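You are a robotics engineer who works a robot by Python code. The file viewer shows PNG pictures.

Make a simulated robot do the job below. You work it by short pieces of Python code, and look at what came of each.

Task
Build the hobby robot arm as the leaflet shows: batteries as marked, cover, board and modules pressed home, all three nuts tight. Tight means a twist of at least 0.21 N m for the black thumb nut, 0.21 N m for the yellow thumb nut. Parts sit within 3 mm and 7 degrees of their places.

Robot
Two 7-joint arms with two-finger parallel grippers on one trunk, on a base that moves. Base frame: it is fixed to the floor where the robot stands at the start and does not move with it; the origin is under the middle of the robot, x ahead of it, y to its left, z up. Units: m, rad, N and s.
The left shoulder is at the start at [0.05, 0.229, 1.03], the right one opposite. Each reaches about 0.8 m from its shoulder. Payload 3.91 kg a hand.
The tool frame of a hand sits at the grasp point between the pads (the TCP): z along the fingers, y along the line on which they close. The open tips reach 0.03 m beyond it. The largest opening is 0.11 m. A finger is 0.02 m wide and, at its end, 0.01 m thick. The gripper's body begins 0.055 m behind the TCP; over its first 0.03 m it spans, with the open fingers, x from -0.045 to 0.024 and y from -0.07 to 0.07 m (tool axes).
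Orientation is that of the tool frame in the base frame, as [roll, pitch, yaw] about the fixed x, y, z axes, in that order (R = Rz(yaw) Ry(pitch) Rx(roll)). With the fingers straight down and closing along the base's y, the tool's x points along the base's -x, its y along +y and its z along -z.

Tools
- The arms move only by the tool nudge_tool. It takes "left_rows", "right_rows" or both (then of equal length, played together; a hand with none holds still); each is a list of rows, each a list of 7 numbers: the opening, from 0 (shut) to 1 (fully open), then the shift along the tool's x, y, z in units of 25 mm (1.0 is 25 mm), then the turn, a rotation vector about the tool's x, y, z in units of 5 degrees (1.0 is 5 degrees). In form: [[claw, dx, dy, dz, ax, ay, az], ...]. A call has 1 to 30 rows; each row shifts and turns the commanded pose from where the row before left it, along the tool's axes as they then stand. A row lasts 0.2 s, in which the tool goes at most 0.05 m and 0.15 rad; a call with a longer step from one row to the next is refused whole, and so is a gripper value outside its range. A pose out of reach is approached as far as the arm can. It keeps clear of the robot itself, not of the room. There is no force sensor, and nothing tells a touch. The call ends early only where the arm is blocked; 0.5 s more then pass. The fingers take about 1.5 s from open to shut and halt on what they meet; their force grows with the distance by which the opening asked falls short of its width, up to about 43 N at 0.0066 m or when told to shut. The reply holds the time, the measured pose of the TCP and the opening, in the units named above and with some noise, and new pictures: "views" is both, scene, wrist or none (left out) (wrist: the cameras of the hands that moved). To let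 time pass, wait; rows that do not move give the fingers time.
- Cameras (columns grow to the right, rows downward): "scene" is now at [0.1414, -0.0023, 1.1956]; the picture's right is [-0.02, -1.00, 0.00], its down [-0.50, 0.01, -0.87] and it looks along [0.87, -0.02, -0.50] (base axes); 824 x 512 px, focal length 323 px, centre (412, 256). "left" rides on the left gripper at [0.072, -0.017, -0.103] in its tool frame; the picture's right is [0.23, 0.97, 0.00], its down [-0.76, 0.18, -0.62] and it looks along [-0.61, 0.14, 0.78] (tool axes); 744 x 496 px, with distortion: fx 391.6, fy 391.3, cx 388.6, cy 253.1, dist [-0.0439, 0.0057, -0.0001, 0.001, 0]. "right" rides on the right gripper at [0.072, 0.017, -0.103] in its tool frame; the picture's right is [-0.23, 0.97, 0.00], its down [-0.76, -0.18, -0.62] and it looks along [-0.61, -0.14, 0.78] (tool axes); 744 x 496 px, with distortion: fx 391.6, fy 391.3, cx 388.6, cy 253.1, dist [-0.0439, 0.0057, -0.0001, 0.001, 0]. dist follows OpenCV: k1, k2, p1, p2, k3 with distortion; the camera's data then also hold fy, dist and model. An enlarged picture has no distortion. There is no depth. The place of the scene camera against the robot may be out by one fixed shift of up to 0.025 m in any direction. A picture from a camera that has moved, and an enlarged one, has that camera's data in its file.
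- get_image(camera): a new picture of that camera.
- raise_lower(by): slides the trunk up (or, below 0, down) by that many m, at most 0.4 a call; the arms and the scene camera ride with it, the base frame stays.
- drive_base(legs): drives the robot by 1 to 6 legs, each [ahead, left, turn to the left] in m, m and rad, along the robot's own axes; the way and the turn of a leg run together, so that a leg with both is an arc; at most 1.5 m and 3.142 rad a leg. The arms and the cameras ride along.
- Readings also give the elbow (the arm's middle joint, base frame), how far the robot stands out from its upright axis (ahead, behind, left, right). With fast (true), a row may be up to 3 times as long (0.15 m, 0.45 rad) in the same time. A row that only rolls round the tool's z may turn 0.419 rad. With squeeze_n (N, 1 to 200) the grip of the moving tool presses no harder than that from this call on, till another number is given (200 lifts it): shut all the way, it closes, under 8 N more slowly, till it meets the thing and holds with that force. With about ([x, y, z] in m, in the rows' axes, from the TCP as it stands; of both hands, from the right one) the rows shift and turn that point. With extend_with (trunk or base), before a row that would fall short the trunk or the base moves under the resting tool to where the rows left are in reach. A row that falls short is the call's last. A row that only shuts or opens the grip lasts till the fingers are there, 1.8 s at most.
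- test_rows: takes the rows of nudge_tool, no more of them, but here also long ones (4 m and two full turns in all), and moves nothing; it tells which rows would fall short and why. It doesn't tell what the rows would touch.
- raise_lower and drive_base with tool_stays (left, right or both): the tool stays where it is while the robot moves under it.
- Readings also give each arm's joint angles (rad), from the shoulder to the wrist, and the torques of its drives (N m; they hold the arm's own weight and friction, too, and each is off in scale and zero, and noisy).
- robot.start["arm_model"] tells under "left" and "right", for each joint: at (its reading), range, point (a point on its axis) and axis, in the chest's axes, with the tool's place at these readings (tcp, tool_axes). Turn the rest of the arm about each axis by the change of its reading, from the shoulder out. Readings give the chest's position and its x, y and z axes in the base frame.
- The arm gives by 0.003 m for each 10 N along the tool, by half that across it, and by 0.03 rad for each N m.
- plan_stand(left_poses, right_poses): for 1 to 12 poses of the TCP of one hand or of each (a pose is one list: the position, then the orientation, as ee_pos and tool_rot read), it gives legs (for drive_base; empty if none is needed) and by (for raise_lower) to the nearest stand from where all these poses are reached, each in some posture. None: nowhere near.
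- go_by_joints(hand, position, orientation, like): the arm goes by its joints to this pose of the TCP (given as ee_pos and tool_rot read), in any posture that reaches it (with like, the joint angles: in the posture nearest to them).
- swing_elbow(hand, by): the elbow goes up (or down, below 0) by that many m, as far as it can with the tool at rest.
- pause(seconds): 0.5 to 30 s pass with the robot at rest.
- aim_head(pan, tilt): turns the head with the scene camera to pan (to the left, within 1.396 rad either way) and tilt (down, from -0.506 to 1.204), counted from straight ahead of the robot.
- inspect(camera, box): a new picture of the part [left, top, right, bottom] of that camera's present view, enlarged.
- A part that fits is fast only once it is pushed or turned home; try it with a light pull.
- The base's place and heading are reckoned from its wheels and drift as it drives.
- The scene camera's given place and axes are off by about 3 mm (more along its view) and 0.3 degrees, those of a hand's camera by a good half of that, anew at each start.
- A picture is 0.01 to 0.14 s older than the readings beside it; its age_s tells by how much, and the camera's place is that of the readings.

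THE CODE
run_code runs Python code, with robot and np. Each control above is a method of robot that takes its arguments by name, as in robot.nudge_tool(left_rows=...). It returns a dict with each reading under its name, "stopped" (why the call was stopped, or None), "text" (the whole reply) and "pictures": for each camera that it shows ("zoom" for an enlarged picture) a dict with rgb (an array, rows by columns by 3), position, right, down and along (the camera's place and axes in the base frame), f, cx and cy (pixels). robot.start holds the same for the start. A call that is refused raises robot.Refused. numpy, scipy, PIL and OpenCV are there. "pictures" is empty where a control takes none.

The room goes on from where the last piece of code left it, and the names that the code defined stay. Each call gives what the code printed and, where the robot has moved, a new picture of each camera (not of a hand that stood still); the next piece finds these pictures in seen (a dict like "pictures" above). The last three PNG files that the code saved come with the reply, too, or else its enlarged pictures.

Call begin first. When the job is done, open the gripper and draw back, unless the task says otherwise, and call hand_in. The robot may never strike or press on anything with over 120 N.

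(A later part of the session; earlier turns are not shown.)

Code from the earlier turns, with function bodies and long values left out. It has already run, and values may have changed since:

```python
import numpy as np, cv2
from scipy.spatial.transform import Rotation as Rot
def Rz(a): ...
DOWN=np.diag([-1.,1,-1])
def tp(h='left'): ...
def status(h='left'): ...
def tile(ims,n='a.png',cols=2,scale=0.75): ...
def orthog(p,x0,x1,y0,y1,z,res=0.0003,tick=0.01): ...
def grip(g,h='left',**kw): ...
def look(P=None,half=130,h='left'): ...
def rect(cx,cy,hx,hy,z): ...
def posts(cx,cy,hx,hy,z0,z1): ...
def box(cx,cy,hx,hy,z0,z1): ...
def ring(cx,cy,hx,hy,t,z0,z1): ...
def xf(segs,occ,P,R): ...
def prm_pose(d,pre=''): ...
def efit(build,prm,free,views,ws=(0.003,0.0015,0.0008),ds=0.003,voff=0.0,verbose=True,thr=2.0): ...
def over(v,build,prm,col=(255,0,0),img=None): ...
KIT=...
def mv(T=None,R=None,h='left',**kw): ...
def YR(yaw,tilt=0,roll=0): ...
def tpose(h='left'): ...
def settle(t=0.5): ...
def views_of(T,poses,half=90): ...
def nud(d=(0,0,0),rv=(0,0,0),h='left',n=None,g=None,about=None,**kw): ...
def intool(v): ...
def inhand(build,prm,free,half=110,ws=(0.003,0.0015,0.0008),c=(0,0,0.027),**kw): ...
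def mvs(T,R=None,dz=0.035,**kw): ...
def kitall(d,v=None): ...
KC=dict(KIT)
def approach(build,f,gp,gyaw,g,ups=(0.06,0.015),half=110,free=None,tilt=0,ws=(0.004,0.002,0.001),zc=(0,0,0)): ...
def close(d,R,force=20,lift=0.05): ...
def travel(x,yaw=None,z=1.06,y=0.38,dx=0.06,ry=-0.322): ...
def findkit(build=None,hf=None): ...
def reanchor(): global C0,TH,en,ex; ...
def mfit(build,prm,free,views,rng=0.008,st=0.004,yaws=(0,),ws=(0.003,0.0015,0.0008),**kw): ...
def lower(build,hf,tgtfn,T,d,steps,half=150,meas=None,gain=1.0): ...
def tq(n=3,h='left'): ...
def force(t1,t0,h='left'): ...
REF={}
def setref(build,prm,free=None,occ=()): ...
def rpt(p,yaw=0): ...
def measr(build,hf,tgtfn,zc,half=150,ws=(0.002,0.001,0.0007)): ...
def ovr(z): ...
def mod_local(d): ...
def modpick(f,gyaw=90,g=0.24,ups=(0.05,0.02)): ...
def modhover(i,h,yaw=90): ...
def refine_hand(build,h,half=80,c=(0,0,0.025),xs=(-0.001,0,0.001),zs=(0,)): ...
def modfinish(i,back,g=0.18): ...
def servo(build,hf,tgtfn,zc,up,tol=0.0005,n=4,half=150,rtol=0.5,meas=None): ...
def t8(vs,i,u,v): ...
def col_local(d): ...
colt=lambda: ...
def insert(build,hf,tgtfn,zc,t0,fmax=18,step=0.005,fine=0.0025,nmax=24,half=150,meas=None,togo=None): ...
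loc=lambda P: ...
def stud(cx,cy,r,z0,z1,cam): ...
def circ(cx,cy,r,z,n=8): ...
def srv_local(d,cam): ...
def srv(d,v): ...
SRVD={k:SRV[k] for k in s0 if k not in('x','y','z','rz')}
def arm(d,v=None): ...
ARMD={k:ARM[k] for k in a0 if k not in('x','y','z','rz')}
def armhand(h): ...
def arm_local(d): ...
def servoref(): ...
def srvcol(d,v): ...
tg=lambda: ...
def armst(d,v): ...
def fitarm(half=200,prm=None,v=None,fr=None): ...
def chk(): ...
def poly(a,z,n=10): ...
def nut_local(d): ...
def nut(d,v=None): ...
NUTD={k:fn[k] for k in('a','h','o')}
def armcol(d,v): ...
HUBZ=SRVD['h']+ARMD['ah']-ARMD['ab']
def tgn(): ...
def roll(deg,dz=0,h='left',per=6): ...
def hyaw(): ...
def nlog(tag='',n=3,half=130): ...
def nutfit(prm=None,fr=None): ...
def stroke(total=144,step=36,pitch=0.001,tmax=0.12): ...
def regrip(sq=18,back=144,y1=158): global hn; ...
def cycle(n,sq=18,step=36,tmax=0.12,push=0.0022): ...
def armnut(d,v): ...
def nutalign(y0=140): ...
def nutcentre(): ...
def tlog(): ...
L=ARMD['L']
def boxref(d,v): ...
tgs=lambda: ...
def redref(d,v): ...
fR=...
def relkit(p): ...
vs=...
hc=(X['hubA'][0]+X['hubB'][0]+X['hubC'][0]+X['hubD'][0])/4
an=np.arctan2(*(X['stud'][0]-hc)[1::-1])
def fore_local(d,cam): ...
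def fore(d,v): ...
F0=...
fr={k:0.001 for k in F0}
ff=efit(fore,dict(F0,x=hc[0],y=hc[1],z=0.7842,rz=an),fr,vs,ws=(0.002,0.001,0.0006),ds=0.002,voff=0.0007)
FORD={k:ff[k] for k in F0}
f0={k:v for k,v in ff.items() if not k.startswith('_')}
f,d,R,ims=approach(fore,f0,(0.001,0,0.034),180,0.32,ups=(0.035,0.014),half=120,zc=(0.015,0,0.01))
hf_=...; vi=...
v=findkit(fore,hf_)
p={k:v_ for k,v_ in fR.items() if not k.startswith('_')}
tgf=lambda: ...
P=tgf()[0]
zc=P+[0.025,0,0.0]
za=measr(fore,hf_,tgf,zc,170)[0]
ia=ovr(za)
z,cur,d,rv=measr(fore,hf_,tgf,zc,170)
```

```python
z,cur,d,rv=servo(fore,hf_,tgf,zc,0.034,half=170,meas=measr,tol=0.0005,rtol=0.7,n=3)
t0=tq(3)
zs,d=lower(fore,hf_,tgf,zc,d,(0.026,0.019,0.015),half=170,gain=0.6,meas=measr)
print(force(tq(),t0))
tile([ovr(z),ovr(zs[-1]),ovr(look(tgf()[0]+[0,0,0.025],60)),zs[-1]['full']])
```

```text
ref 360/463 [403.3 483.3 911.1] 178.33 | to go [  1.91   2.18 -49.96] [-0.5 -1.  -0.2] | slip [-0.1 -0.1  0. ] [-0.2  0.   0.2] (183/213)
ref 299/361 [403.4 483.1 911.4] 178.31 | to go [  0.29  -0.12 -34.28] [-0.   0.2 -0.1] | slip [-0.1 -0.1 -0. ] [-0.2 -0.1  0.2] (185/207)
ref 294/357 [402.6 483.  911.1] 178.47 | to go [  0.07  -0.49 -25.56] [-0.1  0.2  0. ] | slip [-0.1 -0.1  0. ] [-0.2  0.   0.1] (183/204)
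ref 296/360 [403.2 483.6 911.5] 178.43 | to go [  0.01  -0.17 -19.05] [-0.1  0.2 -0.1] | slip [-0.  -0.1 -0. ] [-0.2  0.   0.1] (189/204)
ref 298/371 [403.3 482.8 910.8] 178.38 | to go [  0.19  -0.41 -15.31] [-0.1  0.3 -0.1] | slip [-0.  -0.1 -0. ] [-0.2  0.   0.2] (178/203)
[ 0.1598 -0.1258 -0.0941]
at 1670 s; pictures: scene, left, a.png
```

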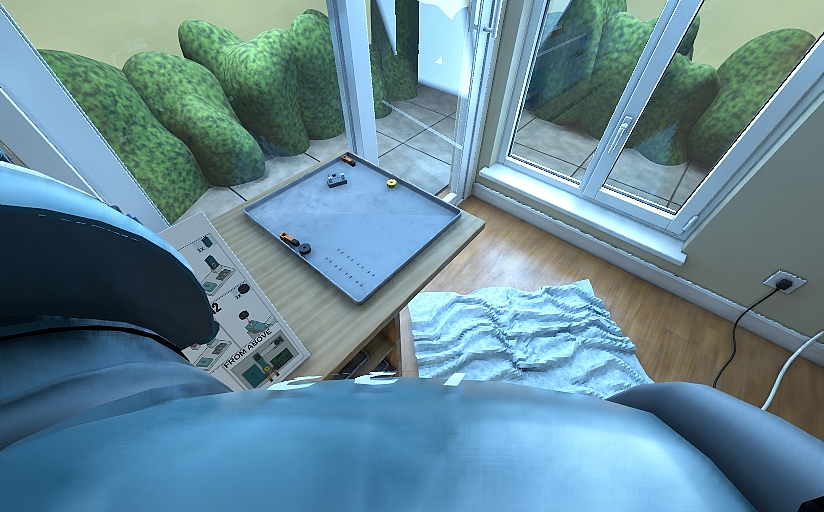

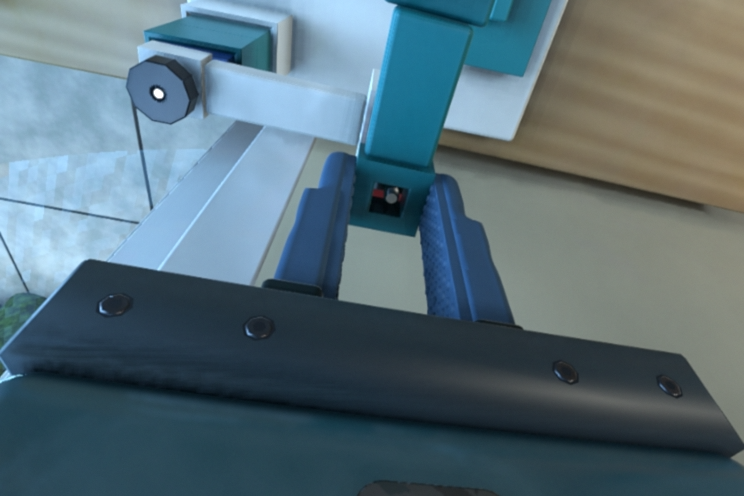

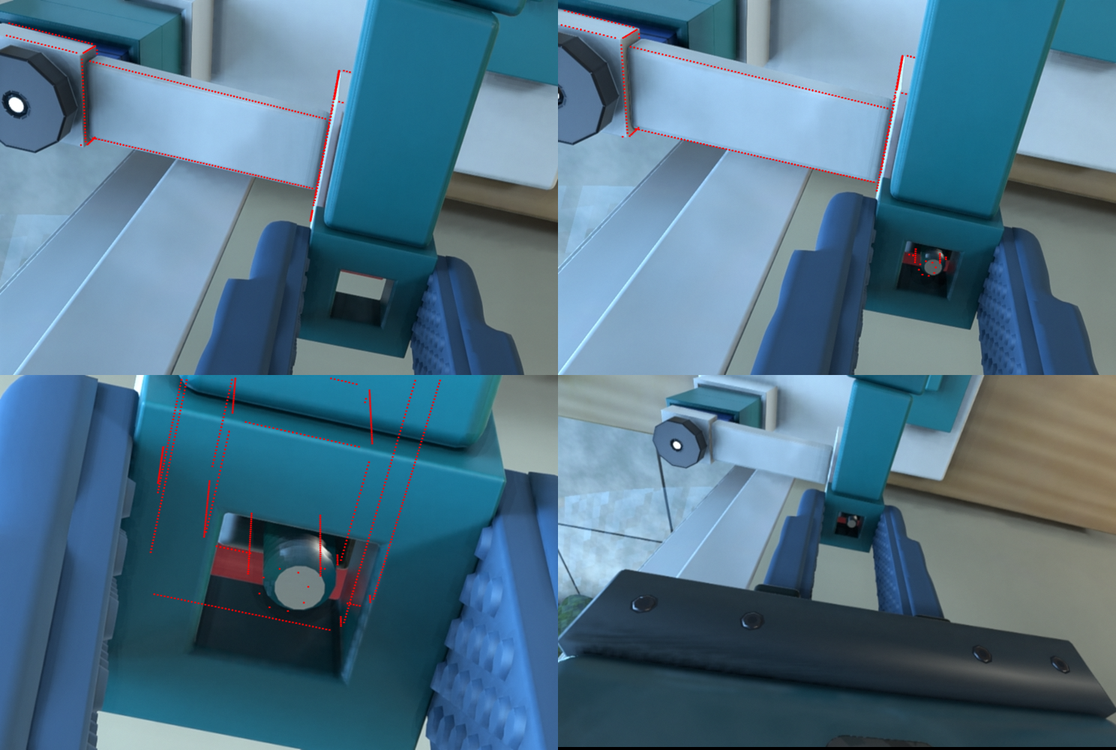

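```python
def studtop(d,v):
    return circ(d['x'],d['y'],SRVD['rt'],d['z'],n=10),[]
def holecheck(hf,ztop,x0=0,y0=0,half=45,verbose=True):
    """stud tip against the held hub's hole, hand frame"""
    P,R=tpose();vi=intool(look(P+R@np.array((0,0,0.021)),half))
    f=mfit(studtop,dict(x=hf['x']+x0,y=hf['y']+y0,z=ztop,rz=0),dict(x=0.0005,y=0.0005),[vi],rng=0.0012,st=0.0006,ws=(0.0005,0.0003),ds=0.0003)
    e=R@DOWN@np.array([f['x']-hf['x'],f['y']-hf['y'],0]);print('stud off hole (table axes)',(e*1000).round(2));return e,over(vi,studtop,f)
nud((0,0,0.002));nud((-0.0007,-0.0006,-0.002));settle()
z,cur,d,rv=measr(fore,hf_,tgf,zc,170)
e,im=holecheck(hf_,hf_['z']+d[2]+SRVD['th']-SRVD['h'])
tile([im,ovr(z)])
```

```text
ref 319/378 [402.7 484.1 911.1] 178.46 | to go [  0.89   0.19 -15.13] [-0.2  0.3 -0. ] | slip [-0.1 -0.1  0.1] [-0.1 -0.   0.1] (182/203)
score 1.0
fit 6/10 med 0.08 | x=-0.46(0.29) y=0.99(0.27)
stud off hole (table axes) [-1.16 -1.17 -0.02]
at 1671 s; pictures: scene, a.png
```

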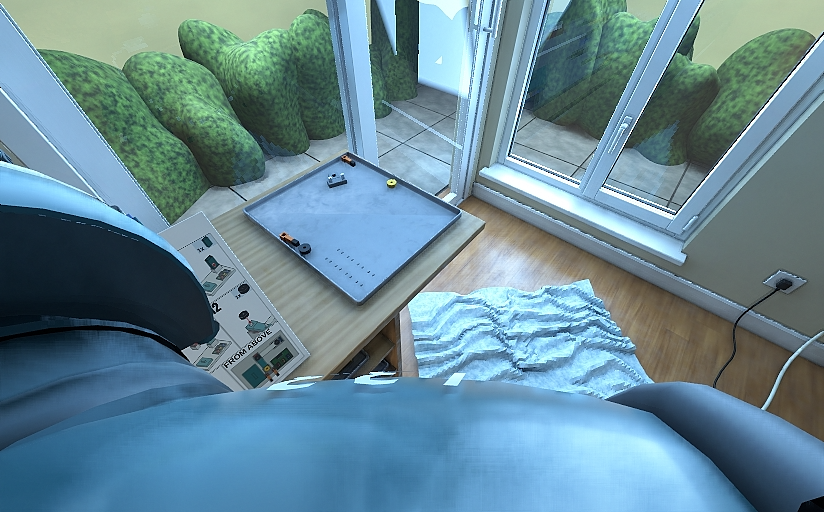

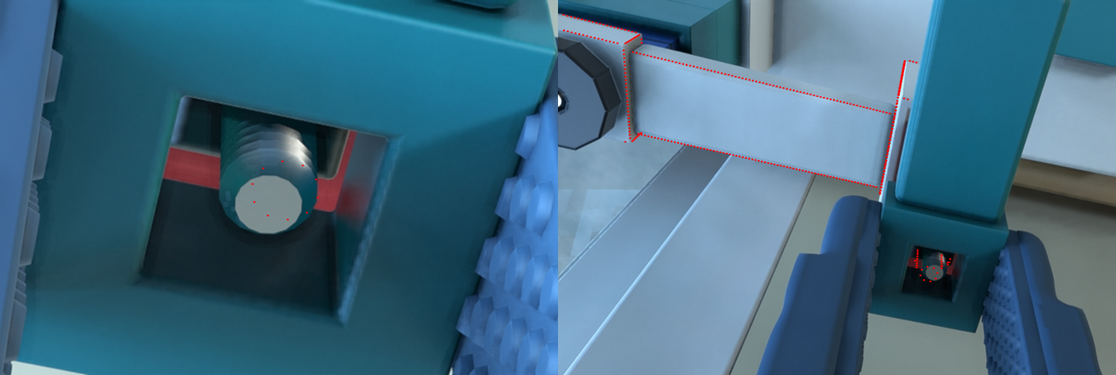

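```python
t0=tq(3)
z,tot,F=insert(fore,hf_,tgf,zc,t0,fmax=6,half=170,togo=0.015,meas=measr,step=0.003,fine=0.002)
tile([ovr(z),look(tgf()[0]+[0,0,0.015],60),z['full']])
```

```text
pushed 3.0 F [-0.   0.2 -0.3] ref 308/376 [402.6 482.5 911.2] 178.39 | to go [  0.78   0.06 -11.41] [-0.1  0.1 -0.1] | slip [-0. -0. -0.] [-0.1  0.   0.2] (174/195)
pushed 6.0 F [-0.2 -0.  -0.6] ref 297/364 [403.2 483.  911.2] 178.4 | to go [ 0.78  0.09 -8.97] [-0.1 -0.  -0.1] | slip [-0.  -0.  -0.1] [-0.1  0.   0.2] (163/193)
pushed 9.0 F [ 0.2 -0.  -1.1] ref 278/361 [402.8 482.7 910.7] 178.45 | to go [ 0.65 -0.07 -5.88] [-0.1 -0.2 -0. ] | slip [-0.  -0.1 -0.1] [-0.1  0.1  0.2] (162/194)
pushed 12.0 F [ 0.1 -0.1 -0.6] ref 305/359 [403.  482.8 911.1] 178.53 | to go [ 0.63 -0.06 -2.91] [-0.1 -0.2 -0. ] | slip [-0.  -0.1 -0.1] [-0.1  0.   0.2] (163/191)
pushed 14.0 F [-0.2  0.1 -0.4] ref 284/347 [403.5 482.8 910.5] 178.5 | to go [ 0.3   0.58 -1.56] [-0.1 -0.3 -0. ] | slip [-0.1 -0.1 -0.1] [-0.2 -0.1  0.1] (158/182)
pushed 16.0 F [-0.9  0.2  2.3] ref 298/348 [402.8 482.5 910.1] 178.7 | to go [ 0.43  0.06 -0.45] [-0.1 -0.2  0.3] | slip [-0.1 -0.2 -0.1] [-0.2 -0.1  0. ] (144/172)
pushed 18.0 F [-1.7 -0.4  4.6] ref 301/361 [402.5 482.4 910.5] 179.06 | to go [ 0.6  -0.49  0.35] [-0.1 -0.2  0.5] | slip [-0.1 -0.2 -0. ] [-0.2 -0.1  0. ] (142/172)
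pushed 20.0 F [-2.5 -0.2  6.3] ref 291/361 [402.1 482.1 910.7] 179.26 | to go [ 0.58 -0.67  0.6 ] [-0.1 -0.4  0.6] | slip [-0.1 -0.1 -0. ] [-0.2 -0.1  0.1] (143/162)
at 1684 s; pictures: scene, left, a.png
```

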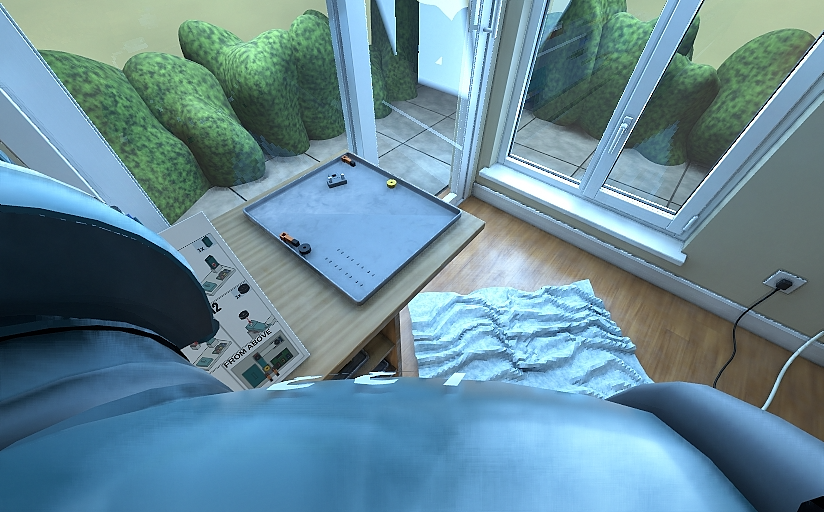

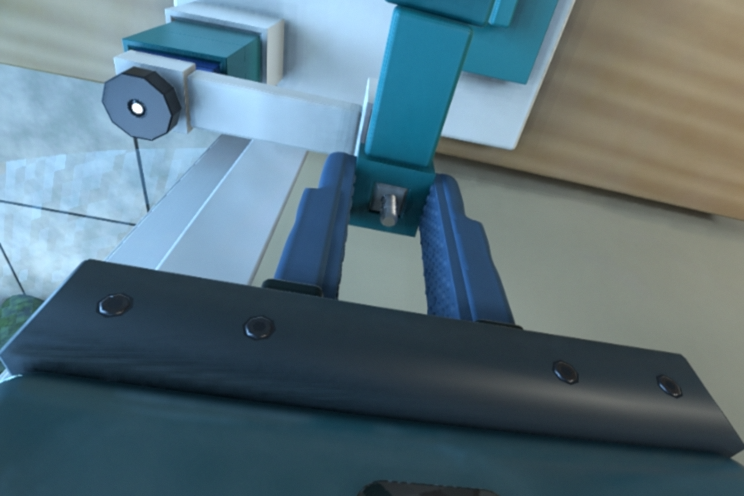

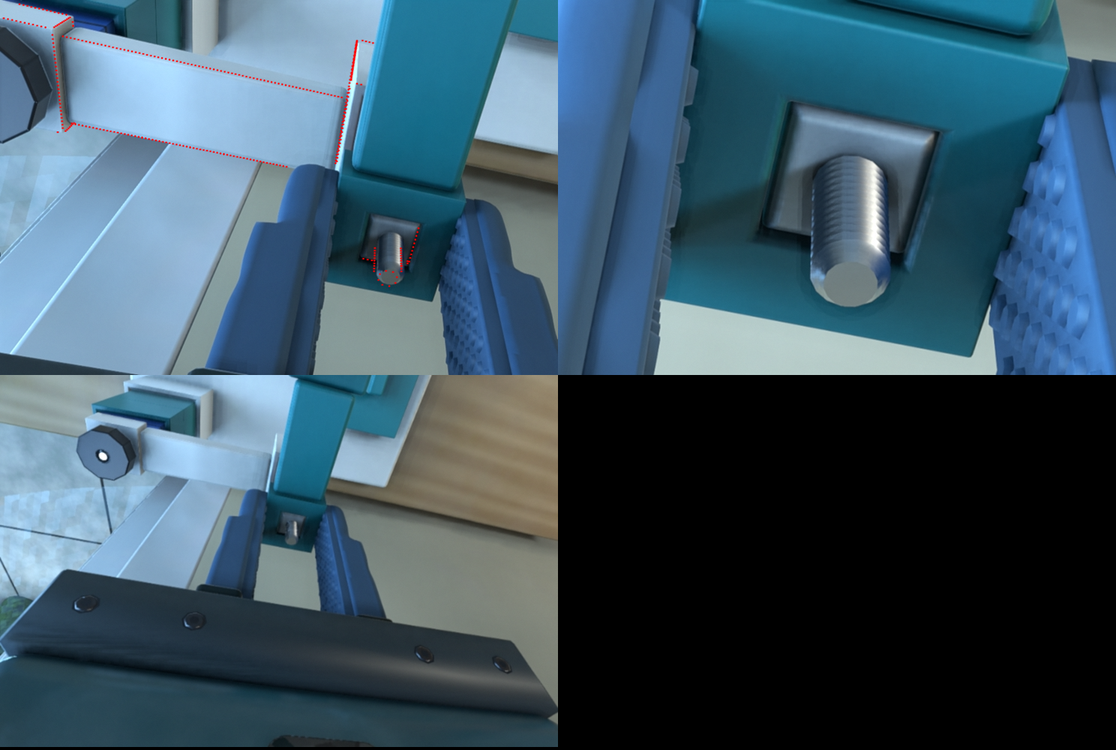

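```python
nud((0,0,0.0045));print(force(tq(2),t0));grip(0.36);settle();nud((0,0,0.04),n=3);grip(0.8)
def foreref(d,v):
    """origin at the white arm's box, as redref; forearm on the red servo; optional nut"""
    P,R=prm_pose(d);cam=R.T@(v['position']-P)
    a,b=arm_local(ARMD);b=b+[box(0,0,0.013,0.013,0.02,0.032),box(0,0,0.0195,0.0098,-0.02,0.0045)];a,b=xf(a,b,np.array([-L,0,0]),np.eye(3))
    Ps=np.array([d['sx'],d['sy'],d['sz']]);Rs=Rz(np.pi/2+d['srz'])
    c,e=xf(*srv_local(SRVD,Rs.T@(cam-Ps)),Ps,Rs)
    Pf=Ps+[d['fx'],d['fy'],SRVD['h']+d['fz']];Rf=Rot.from_euler('xyz',[d['frx'],d['fry'],np.pi/2+d['frz']]).as_matrix()
    g,h=xf(*fore_local(FORD,Rf.T@(cam-Pf)),Pf,Rf)
    if 'nz' in d:
        n,m=xf(*nut_local(NUTD),Ps+[d['nx'],d['ny'],d['nz']],Rz(d['nrz']));g=g+n;h=h+m+[box(d['sx'],d['sy'],0.006,0.006,d['sz']+d['nz']-0.003,d['sz']+d['nz']+0.008)]
    return xf(a+c+g,b+e+h,P,R)
zf=tgf()[0]+[0.01,-0.03,0]
vs=views_of(zf,[((0.41,0.46,1.06),YR(90)),((0.41,0.43,1.05),YR(130)),((0.39,0.44,1.05),YR(45))],half=200)
fF=efit(foreref,dict(REF['prm'],fx=0,fy=0,fz=0.0005,frx=0,fry=0.03,frz=0),dict(x=0.002,y=0.002,z=0.002,rz=0.02,ry=0.02,rx=0.01,sx=0.0003,sy=0.0003,sz=0.0005,srz=0.01,fx=0.0004,fy=0.0004,fz=0.001,frx=0.01,fry=0.03,frz=0.02),vs,ws=(0.003,0.002,0.001,0.0006),ds=0.002,voff=0.0007)
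tile([over(w,foreref,fF) for w in fF['_views']]+[vs[0]['full']])
```

```text
[-1.5011 -0.0539  2.5789]
fit 1226/1442 med 0.14 | x=403.23(0.40) y=481.97(0.42) z=910.77(0.46) rz=178.60(0.07) ry=1.41(0.11) rx=0.24(0.20) sx=-0.08(0.12) sy=0.04(0.19) sz=9.89(0.28) srz=0.05(0.36) fx=0.05(0.10) fy=-0.15(0.15) fz=1.25(0.27) frx=0.36(0.25) fry=1.95(0.23) frz=0.18(0.09)
at 1696 s; pictures: scene, left, a.png
```

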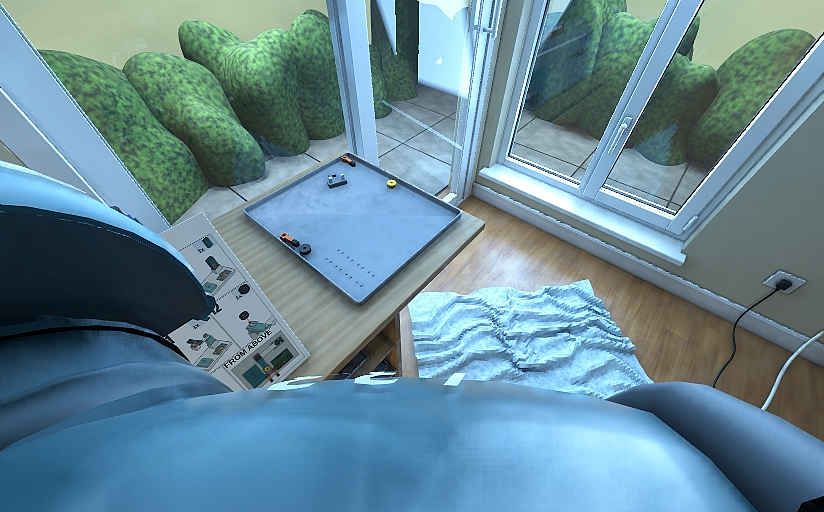

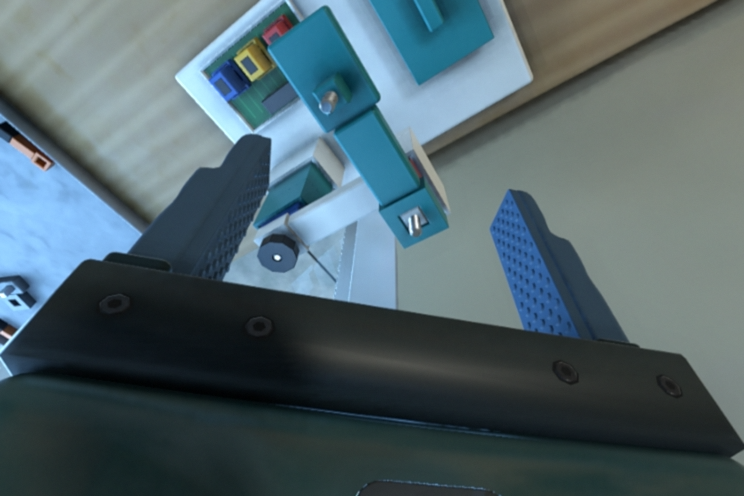

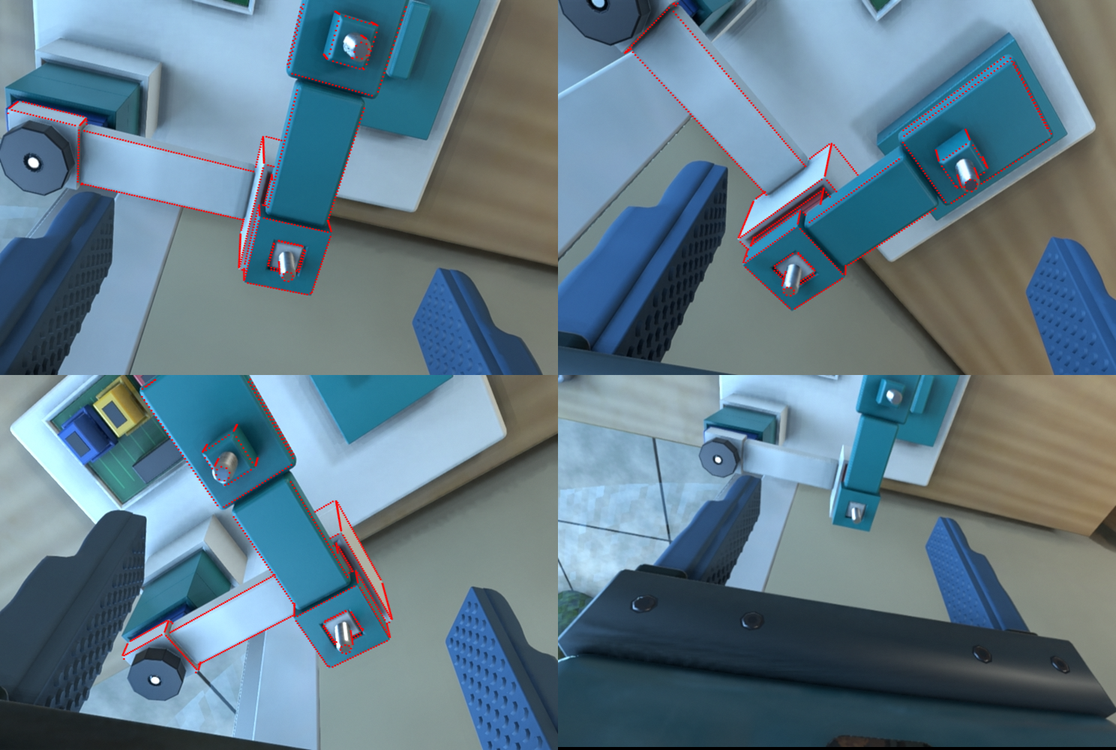

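```python
KC['extra']=KC['extra']+[box(KIT['sx']-0.1038,KIT['sy']-0.042,0.019,0.065,0.155,0.20)]
mvs((0.45,0.42,1.07),YR(90));grip(0.5);v=findkit();reanchor()
travel(0.80,yaw=90,z=1.08,y=0.40)
NB=np.array([0.742,0.268,0.795])
mvs((0.80,0.30,1.0),YR(90));
vs=views_of(NB,[((0.765,0.30,0.92),YR(90)),((0.75,0.275,0.875),YR(130))],half=130)
status()
tile([vs[0],vs[1],orthog(vs[0],0.70,0.80,0.225,0.335,0.797,0.00022),orthog(vs[1],0.70,0.80,0.225,0.335,0.797,0.00022)],scale=0.9)
```

```text
fit 155/203 med 0.17 | x=424.63(0.06) y=433.42(0.14) z=803.42(0.26) rz=0.87(0.08)
robot at [ 0.4185 -0.319   0.    ] 0.20105543528638103
travel q [0.384, 2.152, -1.054, 1.41, 2.257, -1.155, 0.654]
drive None dt 2.5 [ 0.7967 -0.3296  0.    ] 0.20305543528638104
left T [0.7496 0.2748 0.8743] yaw 129.81 z [ 0.0027 -0.0042 -1.    ] open 0.0552 q [0.361, 2.049, -1.705, 1.826, 2.271, -0.314, 1.279] clear (array([0.308, 0.165, 0.168]), array([0.702, 0.179, 1.346])) chest 1.2303
at 1710 s; pictures: scene, right, left, a.png
```

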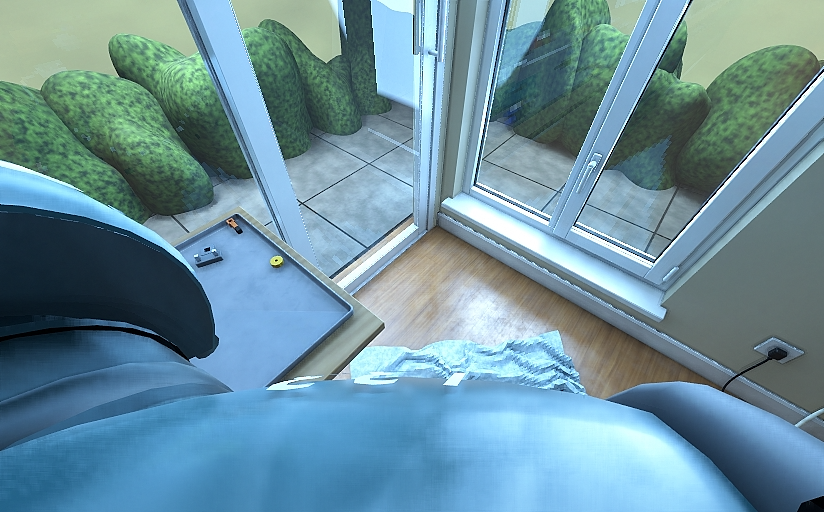

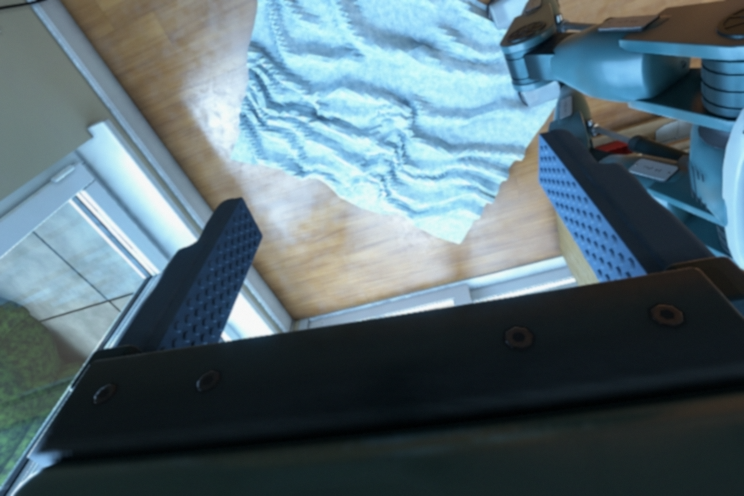

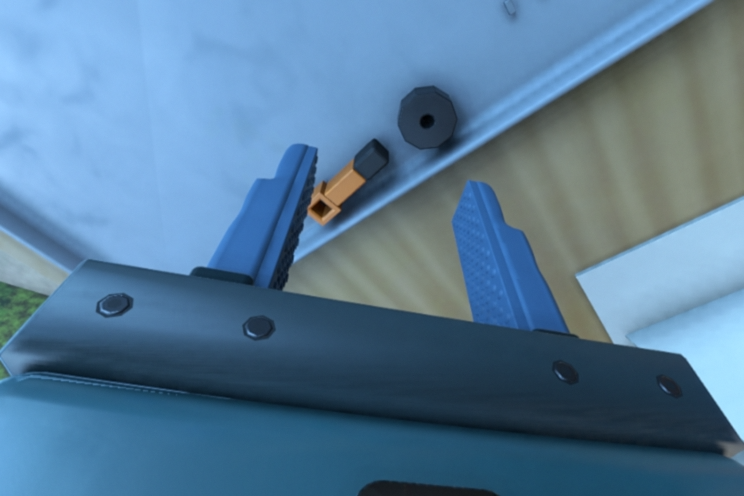

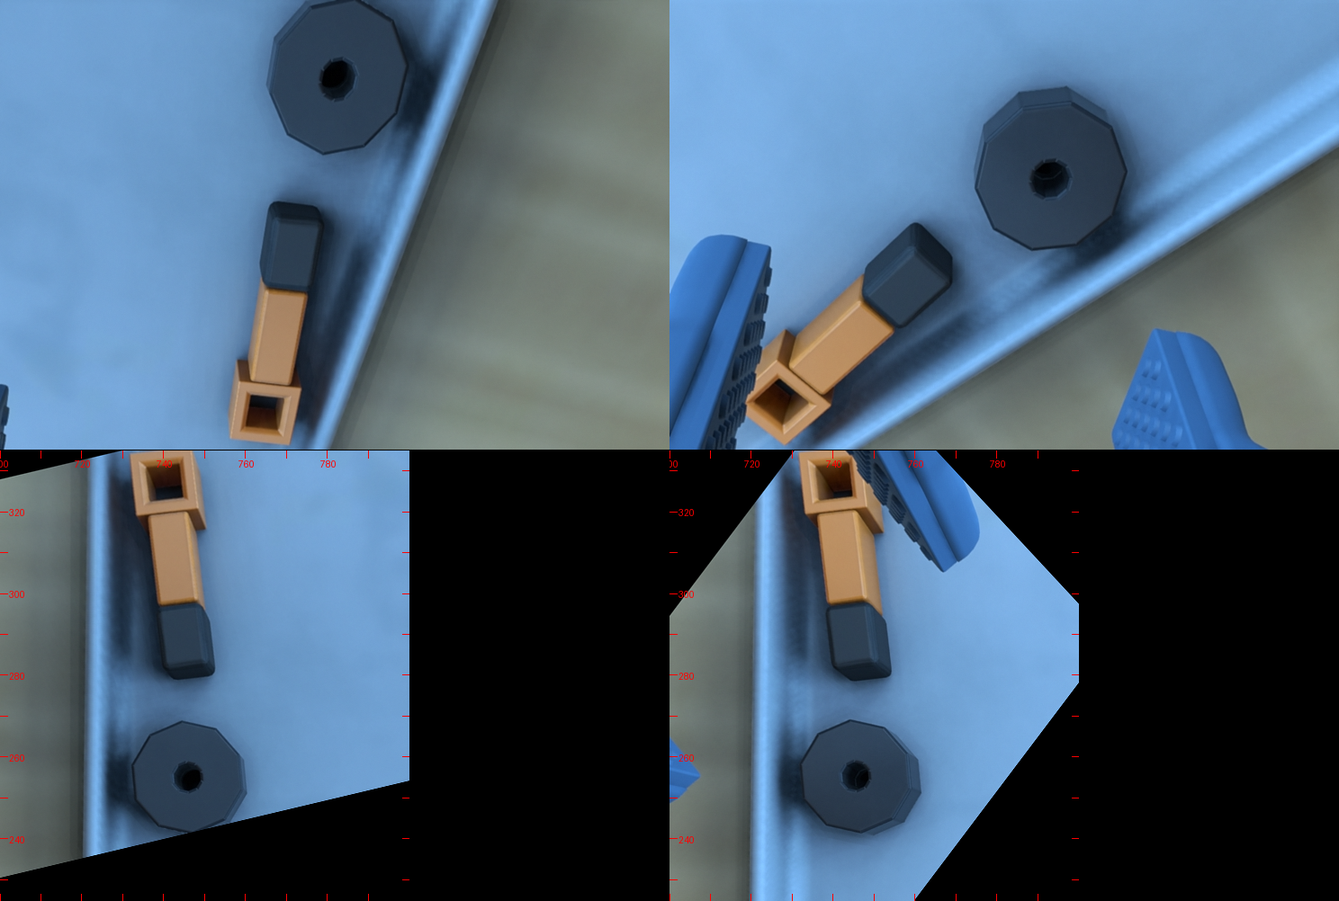

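```python
def findnut(x,y,views,z=0.7878):
    best=None
    for a in range(0,36,6):
        g=efit(nut,dict(NUTD,x=x,y=y,z=z,rz=np.radians(a)),dict(x=0.002,y=0.002,z=0.001,rz=0.1),views,ws=(0.003,0.002,0.001,0.0005),ds=0.0012,verbose=False)
        if best is None or g['_in']>best['_in']: best=g
    print('nut',(prm_pose(best)[0]*1000).round(1),round(np.degrees(best['rz']),1),best['_in'],best['_n']);return best
fb=findnut(0.7458,0.2552,vs)
def drag(P,dv,R,f=3.0):
    """P: top of the thing; rest the closed tips on it and slide by dv"""
    mvs(P+[0,0,0.031+0.02],R);grip(0.0,squeeze_n=20);mv(P+[0,0,0.031+0.004],R);nud((0,0,-0.001));t0=tq(3);tot=0
    for i in range(8):
        nud((0,0,-0.0015));tot+=0.0015;F=force(tq(2),t0);print(round(tot*1000,1),F.round(1),round(tp()[2]*1000,1),end=' | ')
        if F[2]>f: break
    nud((dv[0],dv[1],0),n=8);print('after',force(tq(2),t0).round(1));nud((0,0,0.03),n=2);settle()
drag(np.array([fb['x'],fb['y'],fb['z']+NUTD['h']]),(0.035,-0.012),YR(100))
grip(0.4);v=look(np.array([0.78,0.245,0.795]),130);status()
tile([v,v['full']])
```

```text
nut [745.8 255.2 788.2] 6.5 185 235
1.5 [0.1 0.  0.1] 831.2 | 3.0 [ 0.1  0.2 -0.5] 828.9 | 4.5 [ 0.2 -0.4  0.9] 827.9 | 6.0 [ 0.5 -0.2  2.4] 827.5 | 7.5 [ 0.4 -0.1  4.3] 827.5 | after [-3.4  1.   5.1]
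left T [0.7814 0.2433 0.8547] yaw 100.25 z [ 0.0021 -0.0027 -1.    ] open 0.0433 q [0.141, 1.99, -1.522, 1.918, 1.96, -0.201, 1.178] clear (array([0.311, 0.184, 0.19 ]), array([0.733, 0.192, 1.337])) chest 1.2304
at 1729 s; pictures: scene, left, a.png
```

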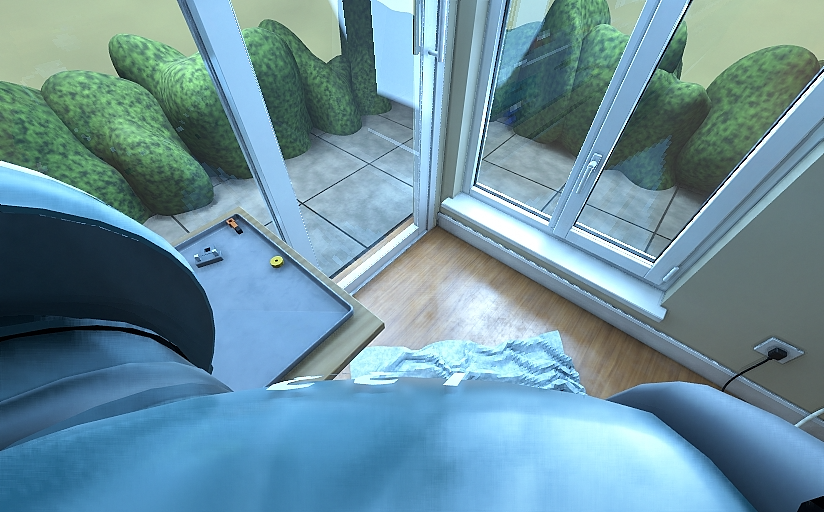

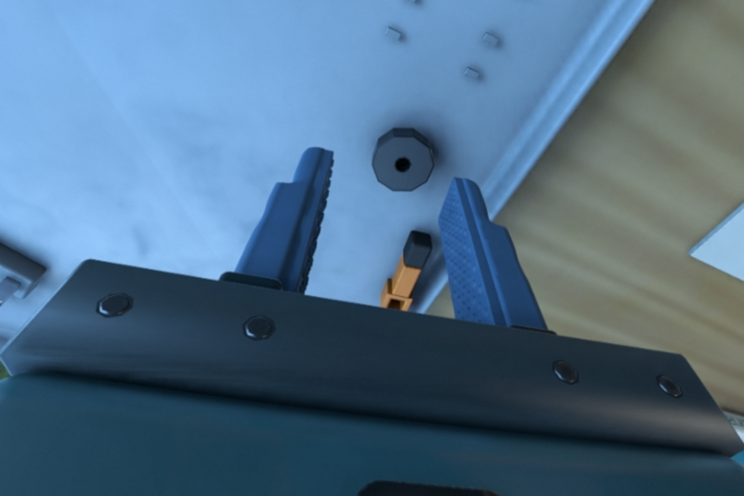

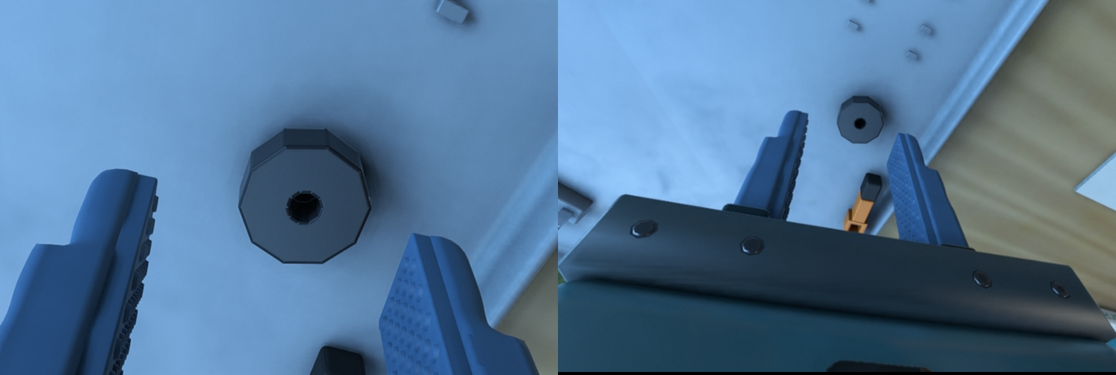

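```python
fb=findnut(0.777,0.245,[v])
def flatyaw(f,y0):
    a=np.degrees(f['rz'])+90;k=np.round((y0-a)/36);return dict({q:f[q] for q in f if not q.startswith('_')},rz=f['rz']+np.radians(36*k))
f,d,R,ims=approach(nut,flatyaw(fb,105),(0,0,0.0308),90,0.36,ups=(0.025,0.011),half=70,ws=(0.003,0.0015,0.0008),zc=(0,0,0.005),free=dict(x=0.002,y=0.002,z=0.001,rz=0.04))
print(d);status();assert np.linalg.norm(d[:2])<0.003
close(d,R,force=25,lift=0.05)
hn,vi=inhand(nut,dict(NUTD,x=0,y=0,z=-0.0308,rz=-np.pi/2),dict(x=0.0015,y=0.0002,z=0.0007,rz=0.02,rx=0.005,ry=0.01),half=70,ws=(0.002,0.001,0.0005),c=(0,0,0.026),ds=0.0012)
status();tile(ims+[over(vi,nut,hn),look()])
```

```text
nut [774.1 245.5 787.1] 4.4 117 123
fit 50/54 med 0.08 | x=773.80(0.14) y=245.08(0.33) z=787.10(0.71) rz=4.49(1.13)
fit 48/54 med 0.10 | x=773.13(0.14) y=245.00(0.35) z=786.67(0.67) rz=4.95(1.11)
[ 0.0004  0.0003 -0.01  ]
left T [0.7728 0.2434 0.8273] yaw 94.35 z [-0.0008  0.0029 -1.    ] open 0.0399 q [0.113, 1.908, -1.536, 1.855, 1.89, -0.155, 1.136] clear (array([0.294, 0.176, 0.187]), array([0.737, 0.201, 1.314])) chest 1.2304
opening 0.0256 0.0256 [0.7731 0.2452 0.8691]
fit 69/78 med 0.09 | x=-0.45(0.27) y=-0.02(0.12) z=-30.97(0.48) rz=-89.94(0.72) rx=-0.06(0.28) ry=-0.07(0.52)
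left T [0.7731 0.2452 0.8691] yaw 94.86 z [ 0.0039 -0.0037 -1.    ] open 0.0256 q [0.248, 2.035, -1.6, 1.934, 1.998, -0.241, 1.005] clear (array([0.314, 0.179, 0.182]), array([0.719, 0.184, 1.347])) chest 1.2304
at 1737 s; pictures: scene, left, a.png
```

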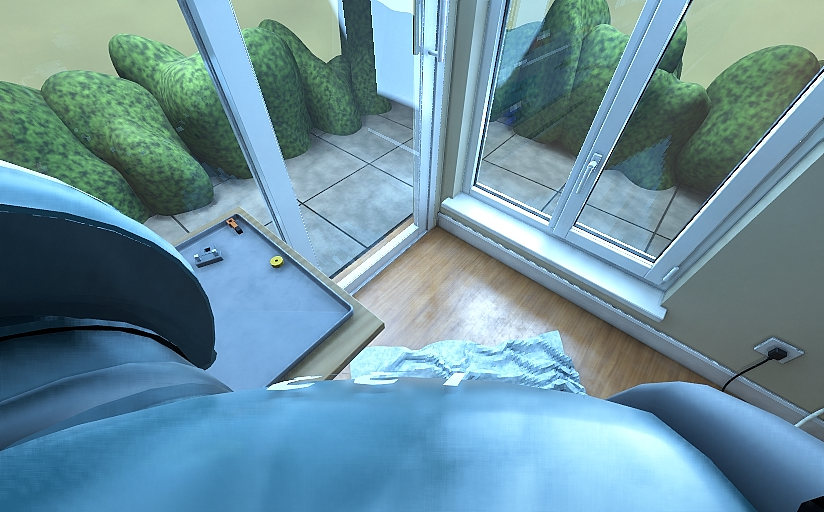

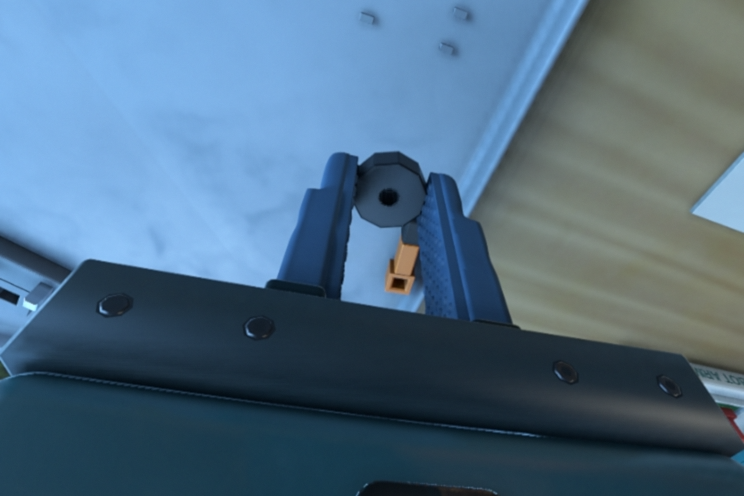

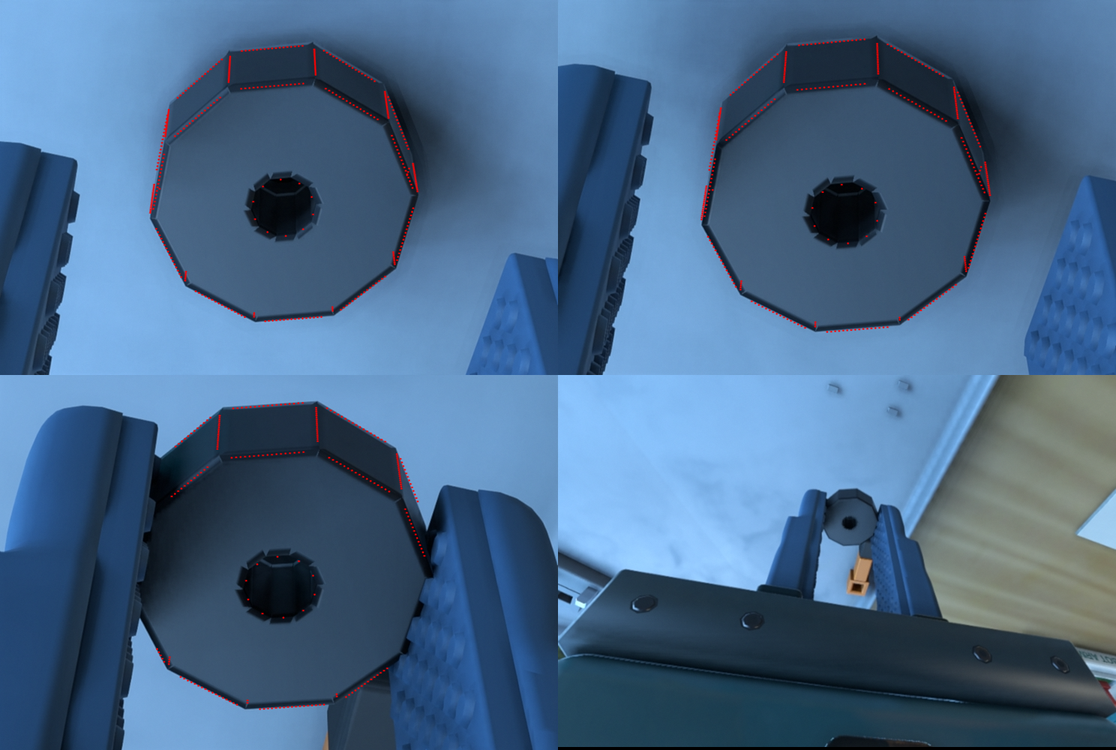

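```python
mvs((0.82,0.28,0.97),YR(95))
travel(0.40,yaw=90,z=1.09,y=0.40)
v=findkit(nut,hn);reanchor()
p={k:v_ for k,v_ in fF.items() if not k.startswith('_')}
setref(foreref,p,free=dict(x=0.002,y=0.002,z=0.001,rz=0.01,ry=0.004,rx=0.003,fry=0.005,frz=0.005,fz=0.0002))
def keepyaw(P,R):
    Rh=tpose()[1]@DOWN@prm_pose(hn)[1];rel=R.T@Rh;return P,R@Rz(np.arctan2(rel[1,0],rel[0,0]))
def tgn(dz=HUBZ):
    q=REF['prm'];return keepyaw(*rpt((q['sx'],q['sy'],q['sz']+dz)))
P=tgn()[0];zc=P+[0,-0.012,0.0]
mvs((P[0],P[1]-0.03,1.08),YR(110));mvs((P[0],P[1],1.065),YR(140));settle()
z,cur,d,rv=measr(nut,hn,tgn,zc,150);ia=ovr(z)
z,cur,d,rv=servo(nut,hn,tgn,zc,0.032,half=150,meas=measr,tol=0.0005,rtol=0.7,n=3)
status()
tile([ia,ovr(z),ovr(look(P,60)),z['full']])
```

```text
travel q [0.4, 2.15, -1.042, 1.374, 2.25, -1.206, 0.634]
drive None dt 2.6 [ 0.3982 -0.3194  0.    ] 0.19905543528638103
fit 215/278 med 0.16 | x=424.03(0.05) y=431.98(0.07) z=802.85(0.16) rz=0.67(0.04)
robot at [ 0.4007 -0.3178  0.    ] 0.20259338826999362
ref 605/829 [402.7 482.7 911. ] 178.34 | to go [ -1.6    2.   -56.67] [-0.1 -1.7 -0. ] | slip [-0.1 -0.2 -0.1] [ 0.1 -0.1  0.1] (80/94)
ref 617/832 [402.8 482.8 911.1] 178.32 | to go [ -1.63   1.97 -56.59] [-0.  -1.8 -0. ] | slip [-0.1 -0.2 -0.1] [ 0.1 -0.1  0. ] (78/94)
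ref 538/703 [403.3 483.  911.1] 178.65 | to go [ -0.26   0.14 -32.56] [-0.2 -0.1  0.1] | slip [-0.1 -0.2 -0.1] [ 0.1 -0.   0. ] (88/102)
left T [0.3998 0.4837 1.0402] yaw 140.04 z [ 0.0279  0.0022 -0.9996] open 0.0256 q [0.318, 1.936, -1.154, 0.93, 2.412, -1.206, 1.168] clear (array([0.251, 0.252, 0.278]), array([0.32 , 0.206, 1.321])) chest 1.2294
at 1749 s; pictures: scene, right, left, a.png
```

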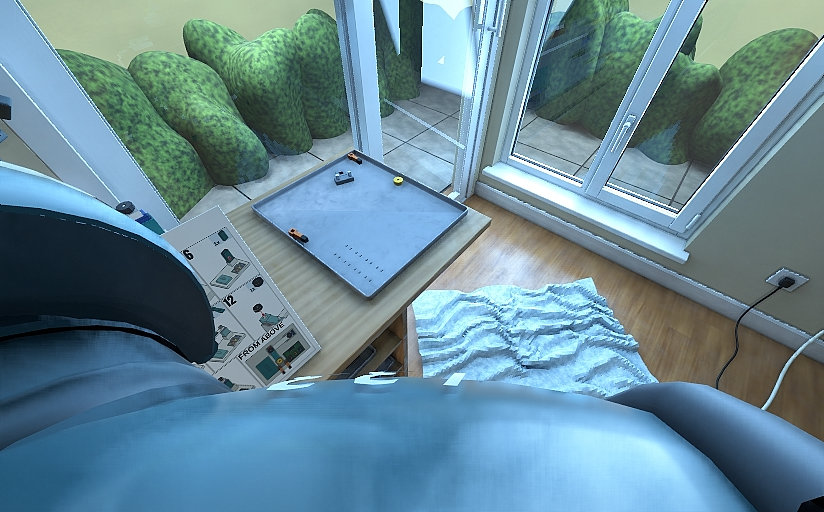

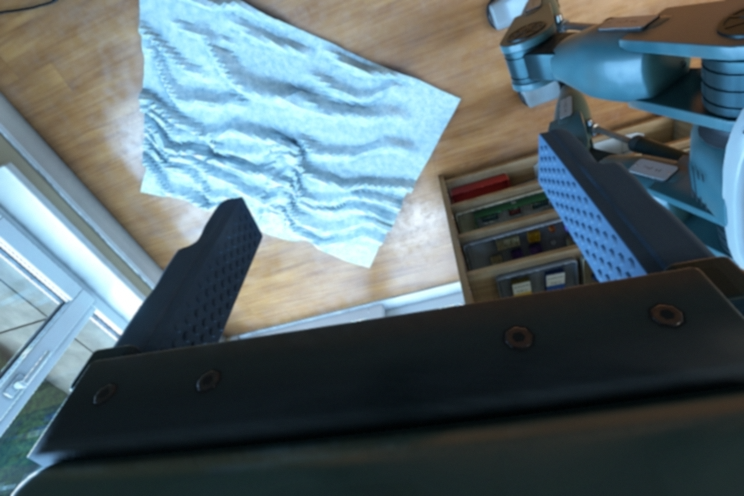

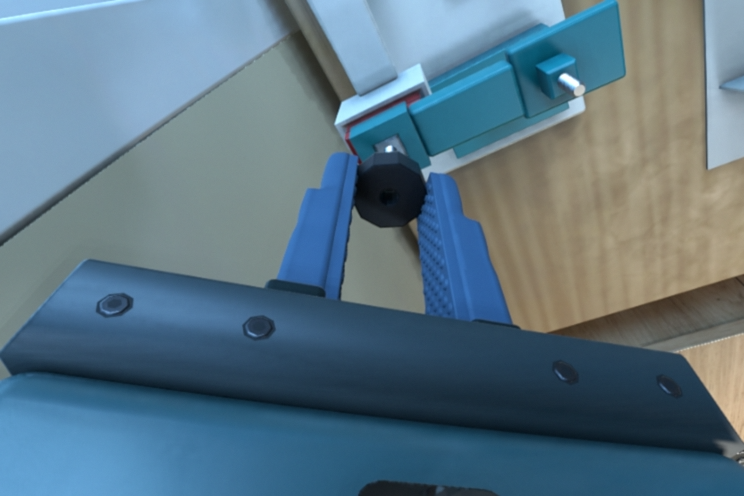

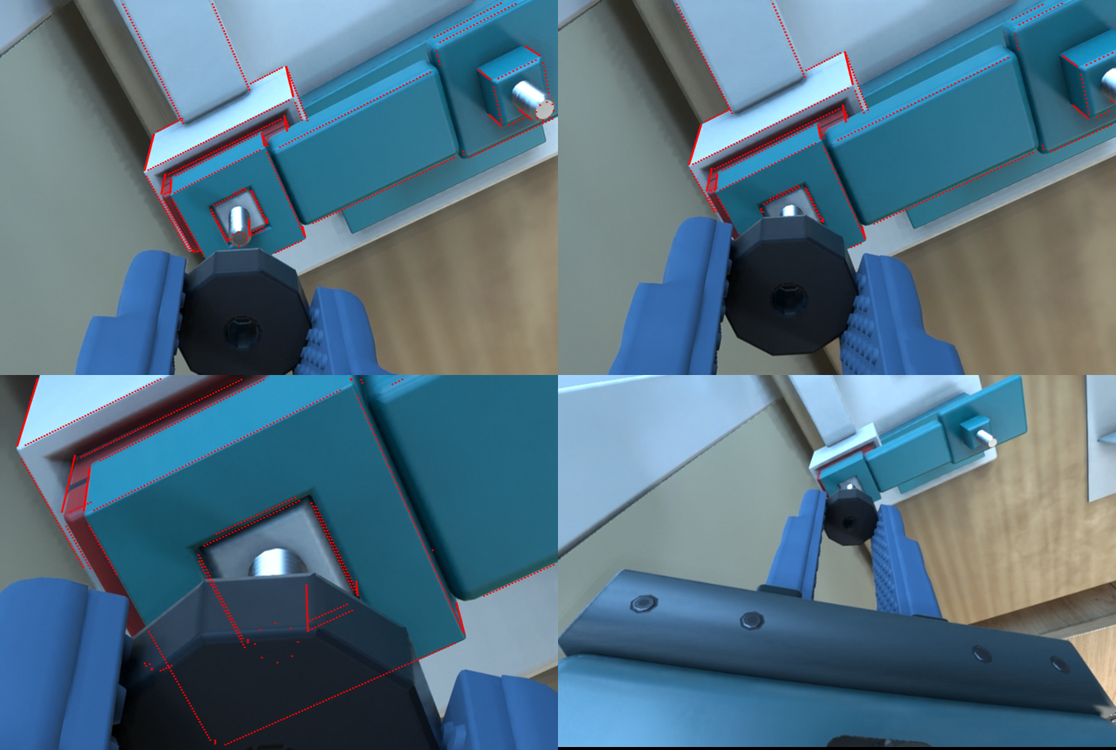

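```python
def tgn(dz=HUBZ):
    q=REF['prm'];P,R=rpt((q['sx'],q['sy'],q['sz']+SRVD['th']));P=P-[0,0,SRVD['th']-dz];return keepyaw(P,R)
t0=tq(4)
zs,d=lower(nut,hn,tgn,zc,d,(0.025,0.0205),half=150,gain=0.6,meas=measr)
if np.linalg.norm(d[:2])>0.0005:
    nud((0,0,0.003));nud((0.6*d[0],0.6*d[1],-0.003));settle();z,cur,d,rv=measr(nut,hn,tgn,zc,150)
t0=tq(4)
z,tot,F=insert(nut,hn,tgn,zc,t0,fmax=2.5,step=0.003,fine=0.002,half=150,togo=-d[2]-0.004,meas=measr,nmax=12)
tile([ovr(zs[-1]),ovr(z),look(tgn()[0]+[0,0,0.01],60),z['full']])
```

```text
ref 516/656 [402.9 483.  911.5] 178.73 | to go [ -0.76   0.1  -24.25] [-0.2 -0.1  0. ] | slip [-0.2 -0.2 -0. ] [ 0.1 -0.  -0. ] (88/102)
ref 514/642 [402.3 482.4 910.8] 178.72 | to go [ -0.37  -0.62 -20.61] [-0.1 -0.1  0. ] | slip [-0.2 -0.2 -0. ] [ 0.1 -0.1  0. ] (91/102)
ref 516/643 [402.4 482.8 911. ] 178.75 | to go [ -0.41  -0.61 -20.69] [-0.1 -0.1  0. ] | slip [-0.2 -0.2 -0. ] [ 0.1 -0.  -0. ] (89/102)
pushed 3.0 F [ 0.1  0.  -0.1] ref 510/624 [403.1 483.  911.3] 178.74 | to go [  0.18  -0.11 -17.58] [-0.1 -0.1  0. ] | slip [-0.2 -0.2  0. ] [ 0.1 -0.  -0. ] (92/102)
pushed 6.0 F [ 0.6  0.4 -1. ] ref 478/596 [403.7 483.7 911.3] 178.67 | to go [  0.18  -0.14 -14.55] [-0.1 -0.1  0. ] | slip [-0.2 -0.1  0.1] [ 0.1 -0.  -0. ] (91/102)
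pushed 9.0 F [ 0.   0.1 -0.1] ref 447/585 [403.3 482.5 911.1] 178.7 | to go [  0.24  -0.13 -12.02] [-0.1 -0.1 -0. ] | slip [-0.3 -0.1  0.1] [ 0. -0. -0.] (95/102)
pushed 12.0 F [ 0.3  0.4 -0.3] ref 451/577 [401.7 482.4 910.9] 178.75 | to go [ 0.36 -0.24 -9.07] [-0.2  0.   0. ] | slip [-0.3 -0.1  0.1] [ 0. -0. -0.] (93/102)
pushed 15.0 F [0.3 0.2 2.2] ref 438/571 [401.6 482.2 910.2] 178.81 | to go [-0.12 -0.01 -7.98] [-0.3 -0.1  0. ] | slip [-0.3 -0.1  0.1] [ 0.1 -0.  -0. ] (89/102)
pushed 18.0 F [-0.9  0.   5.5] ref 431/571 [401.4 482.9 909.2] 178.8 | to go [-0.23  0.01 -7.74] [-0.4 -0.3 -0. ] | slip [-0.3 -0.1  0.1] [ 0.1 -0.  -0. ] (90/102)
at 1766 s; pictures: scene, left, a.png
```

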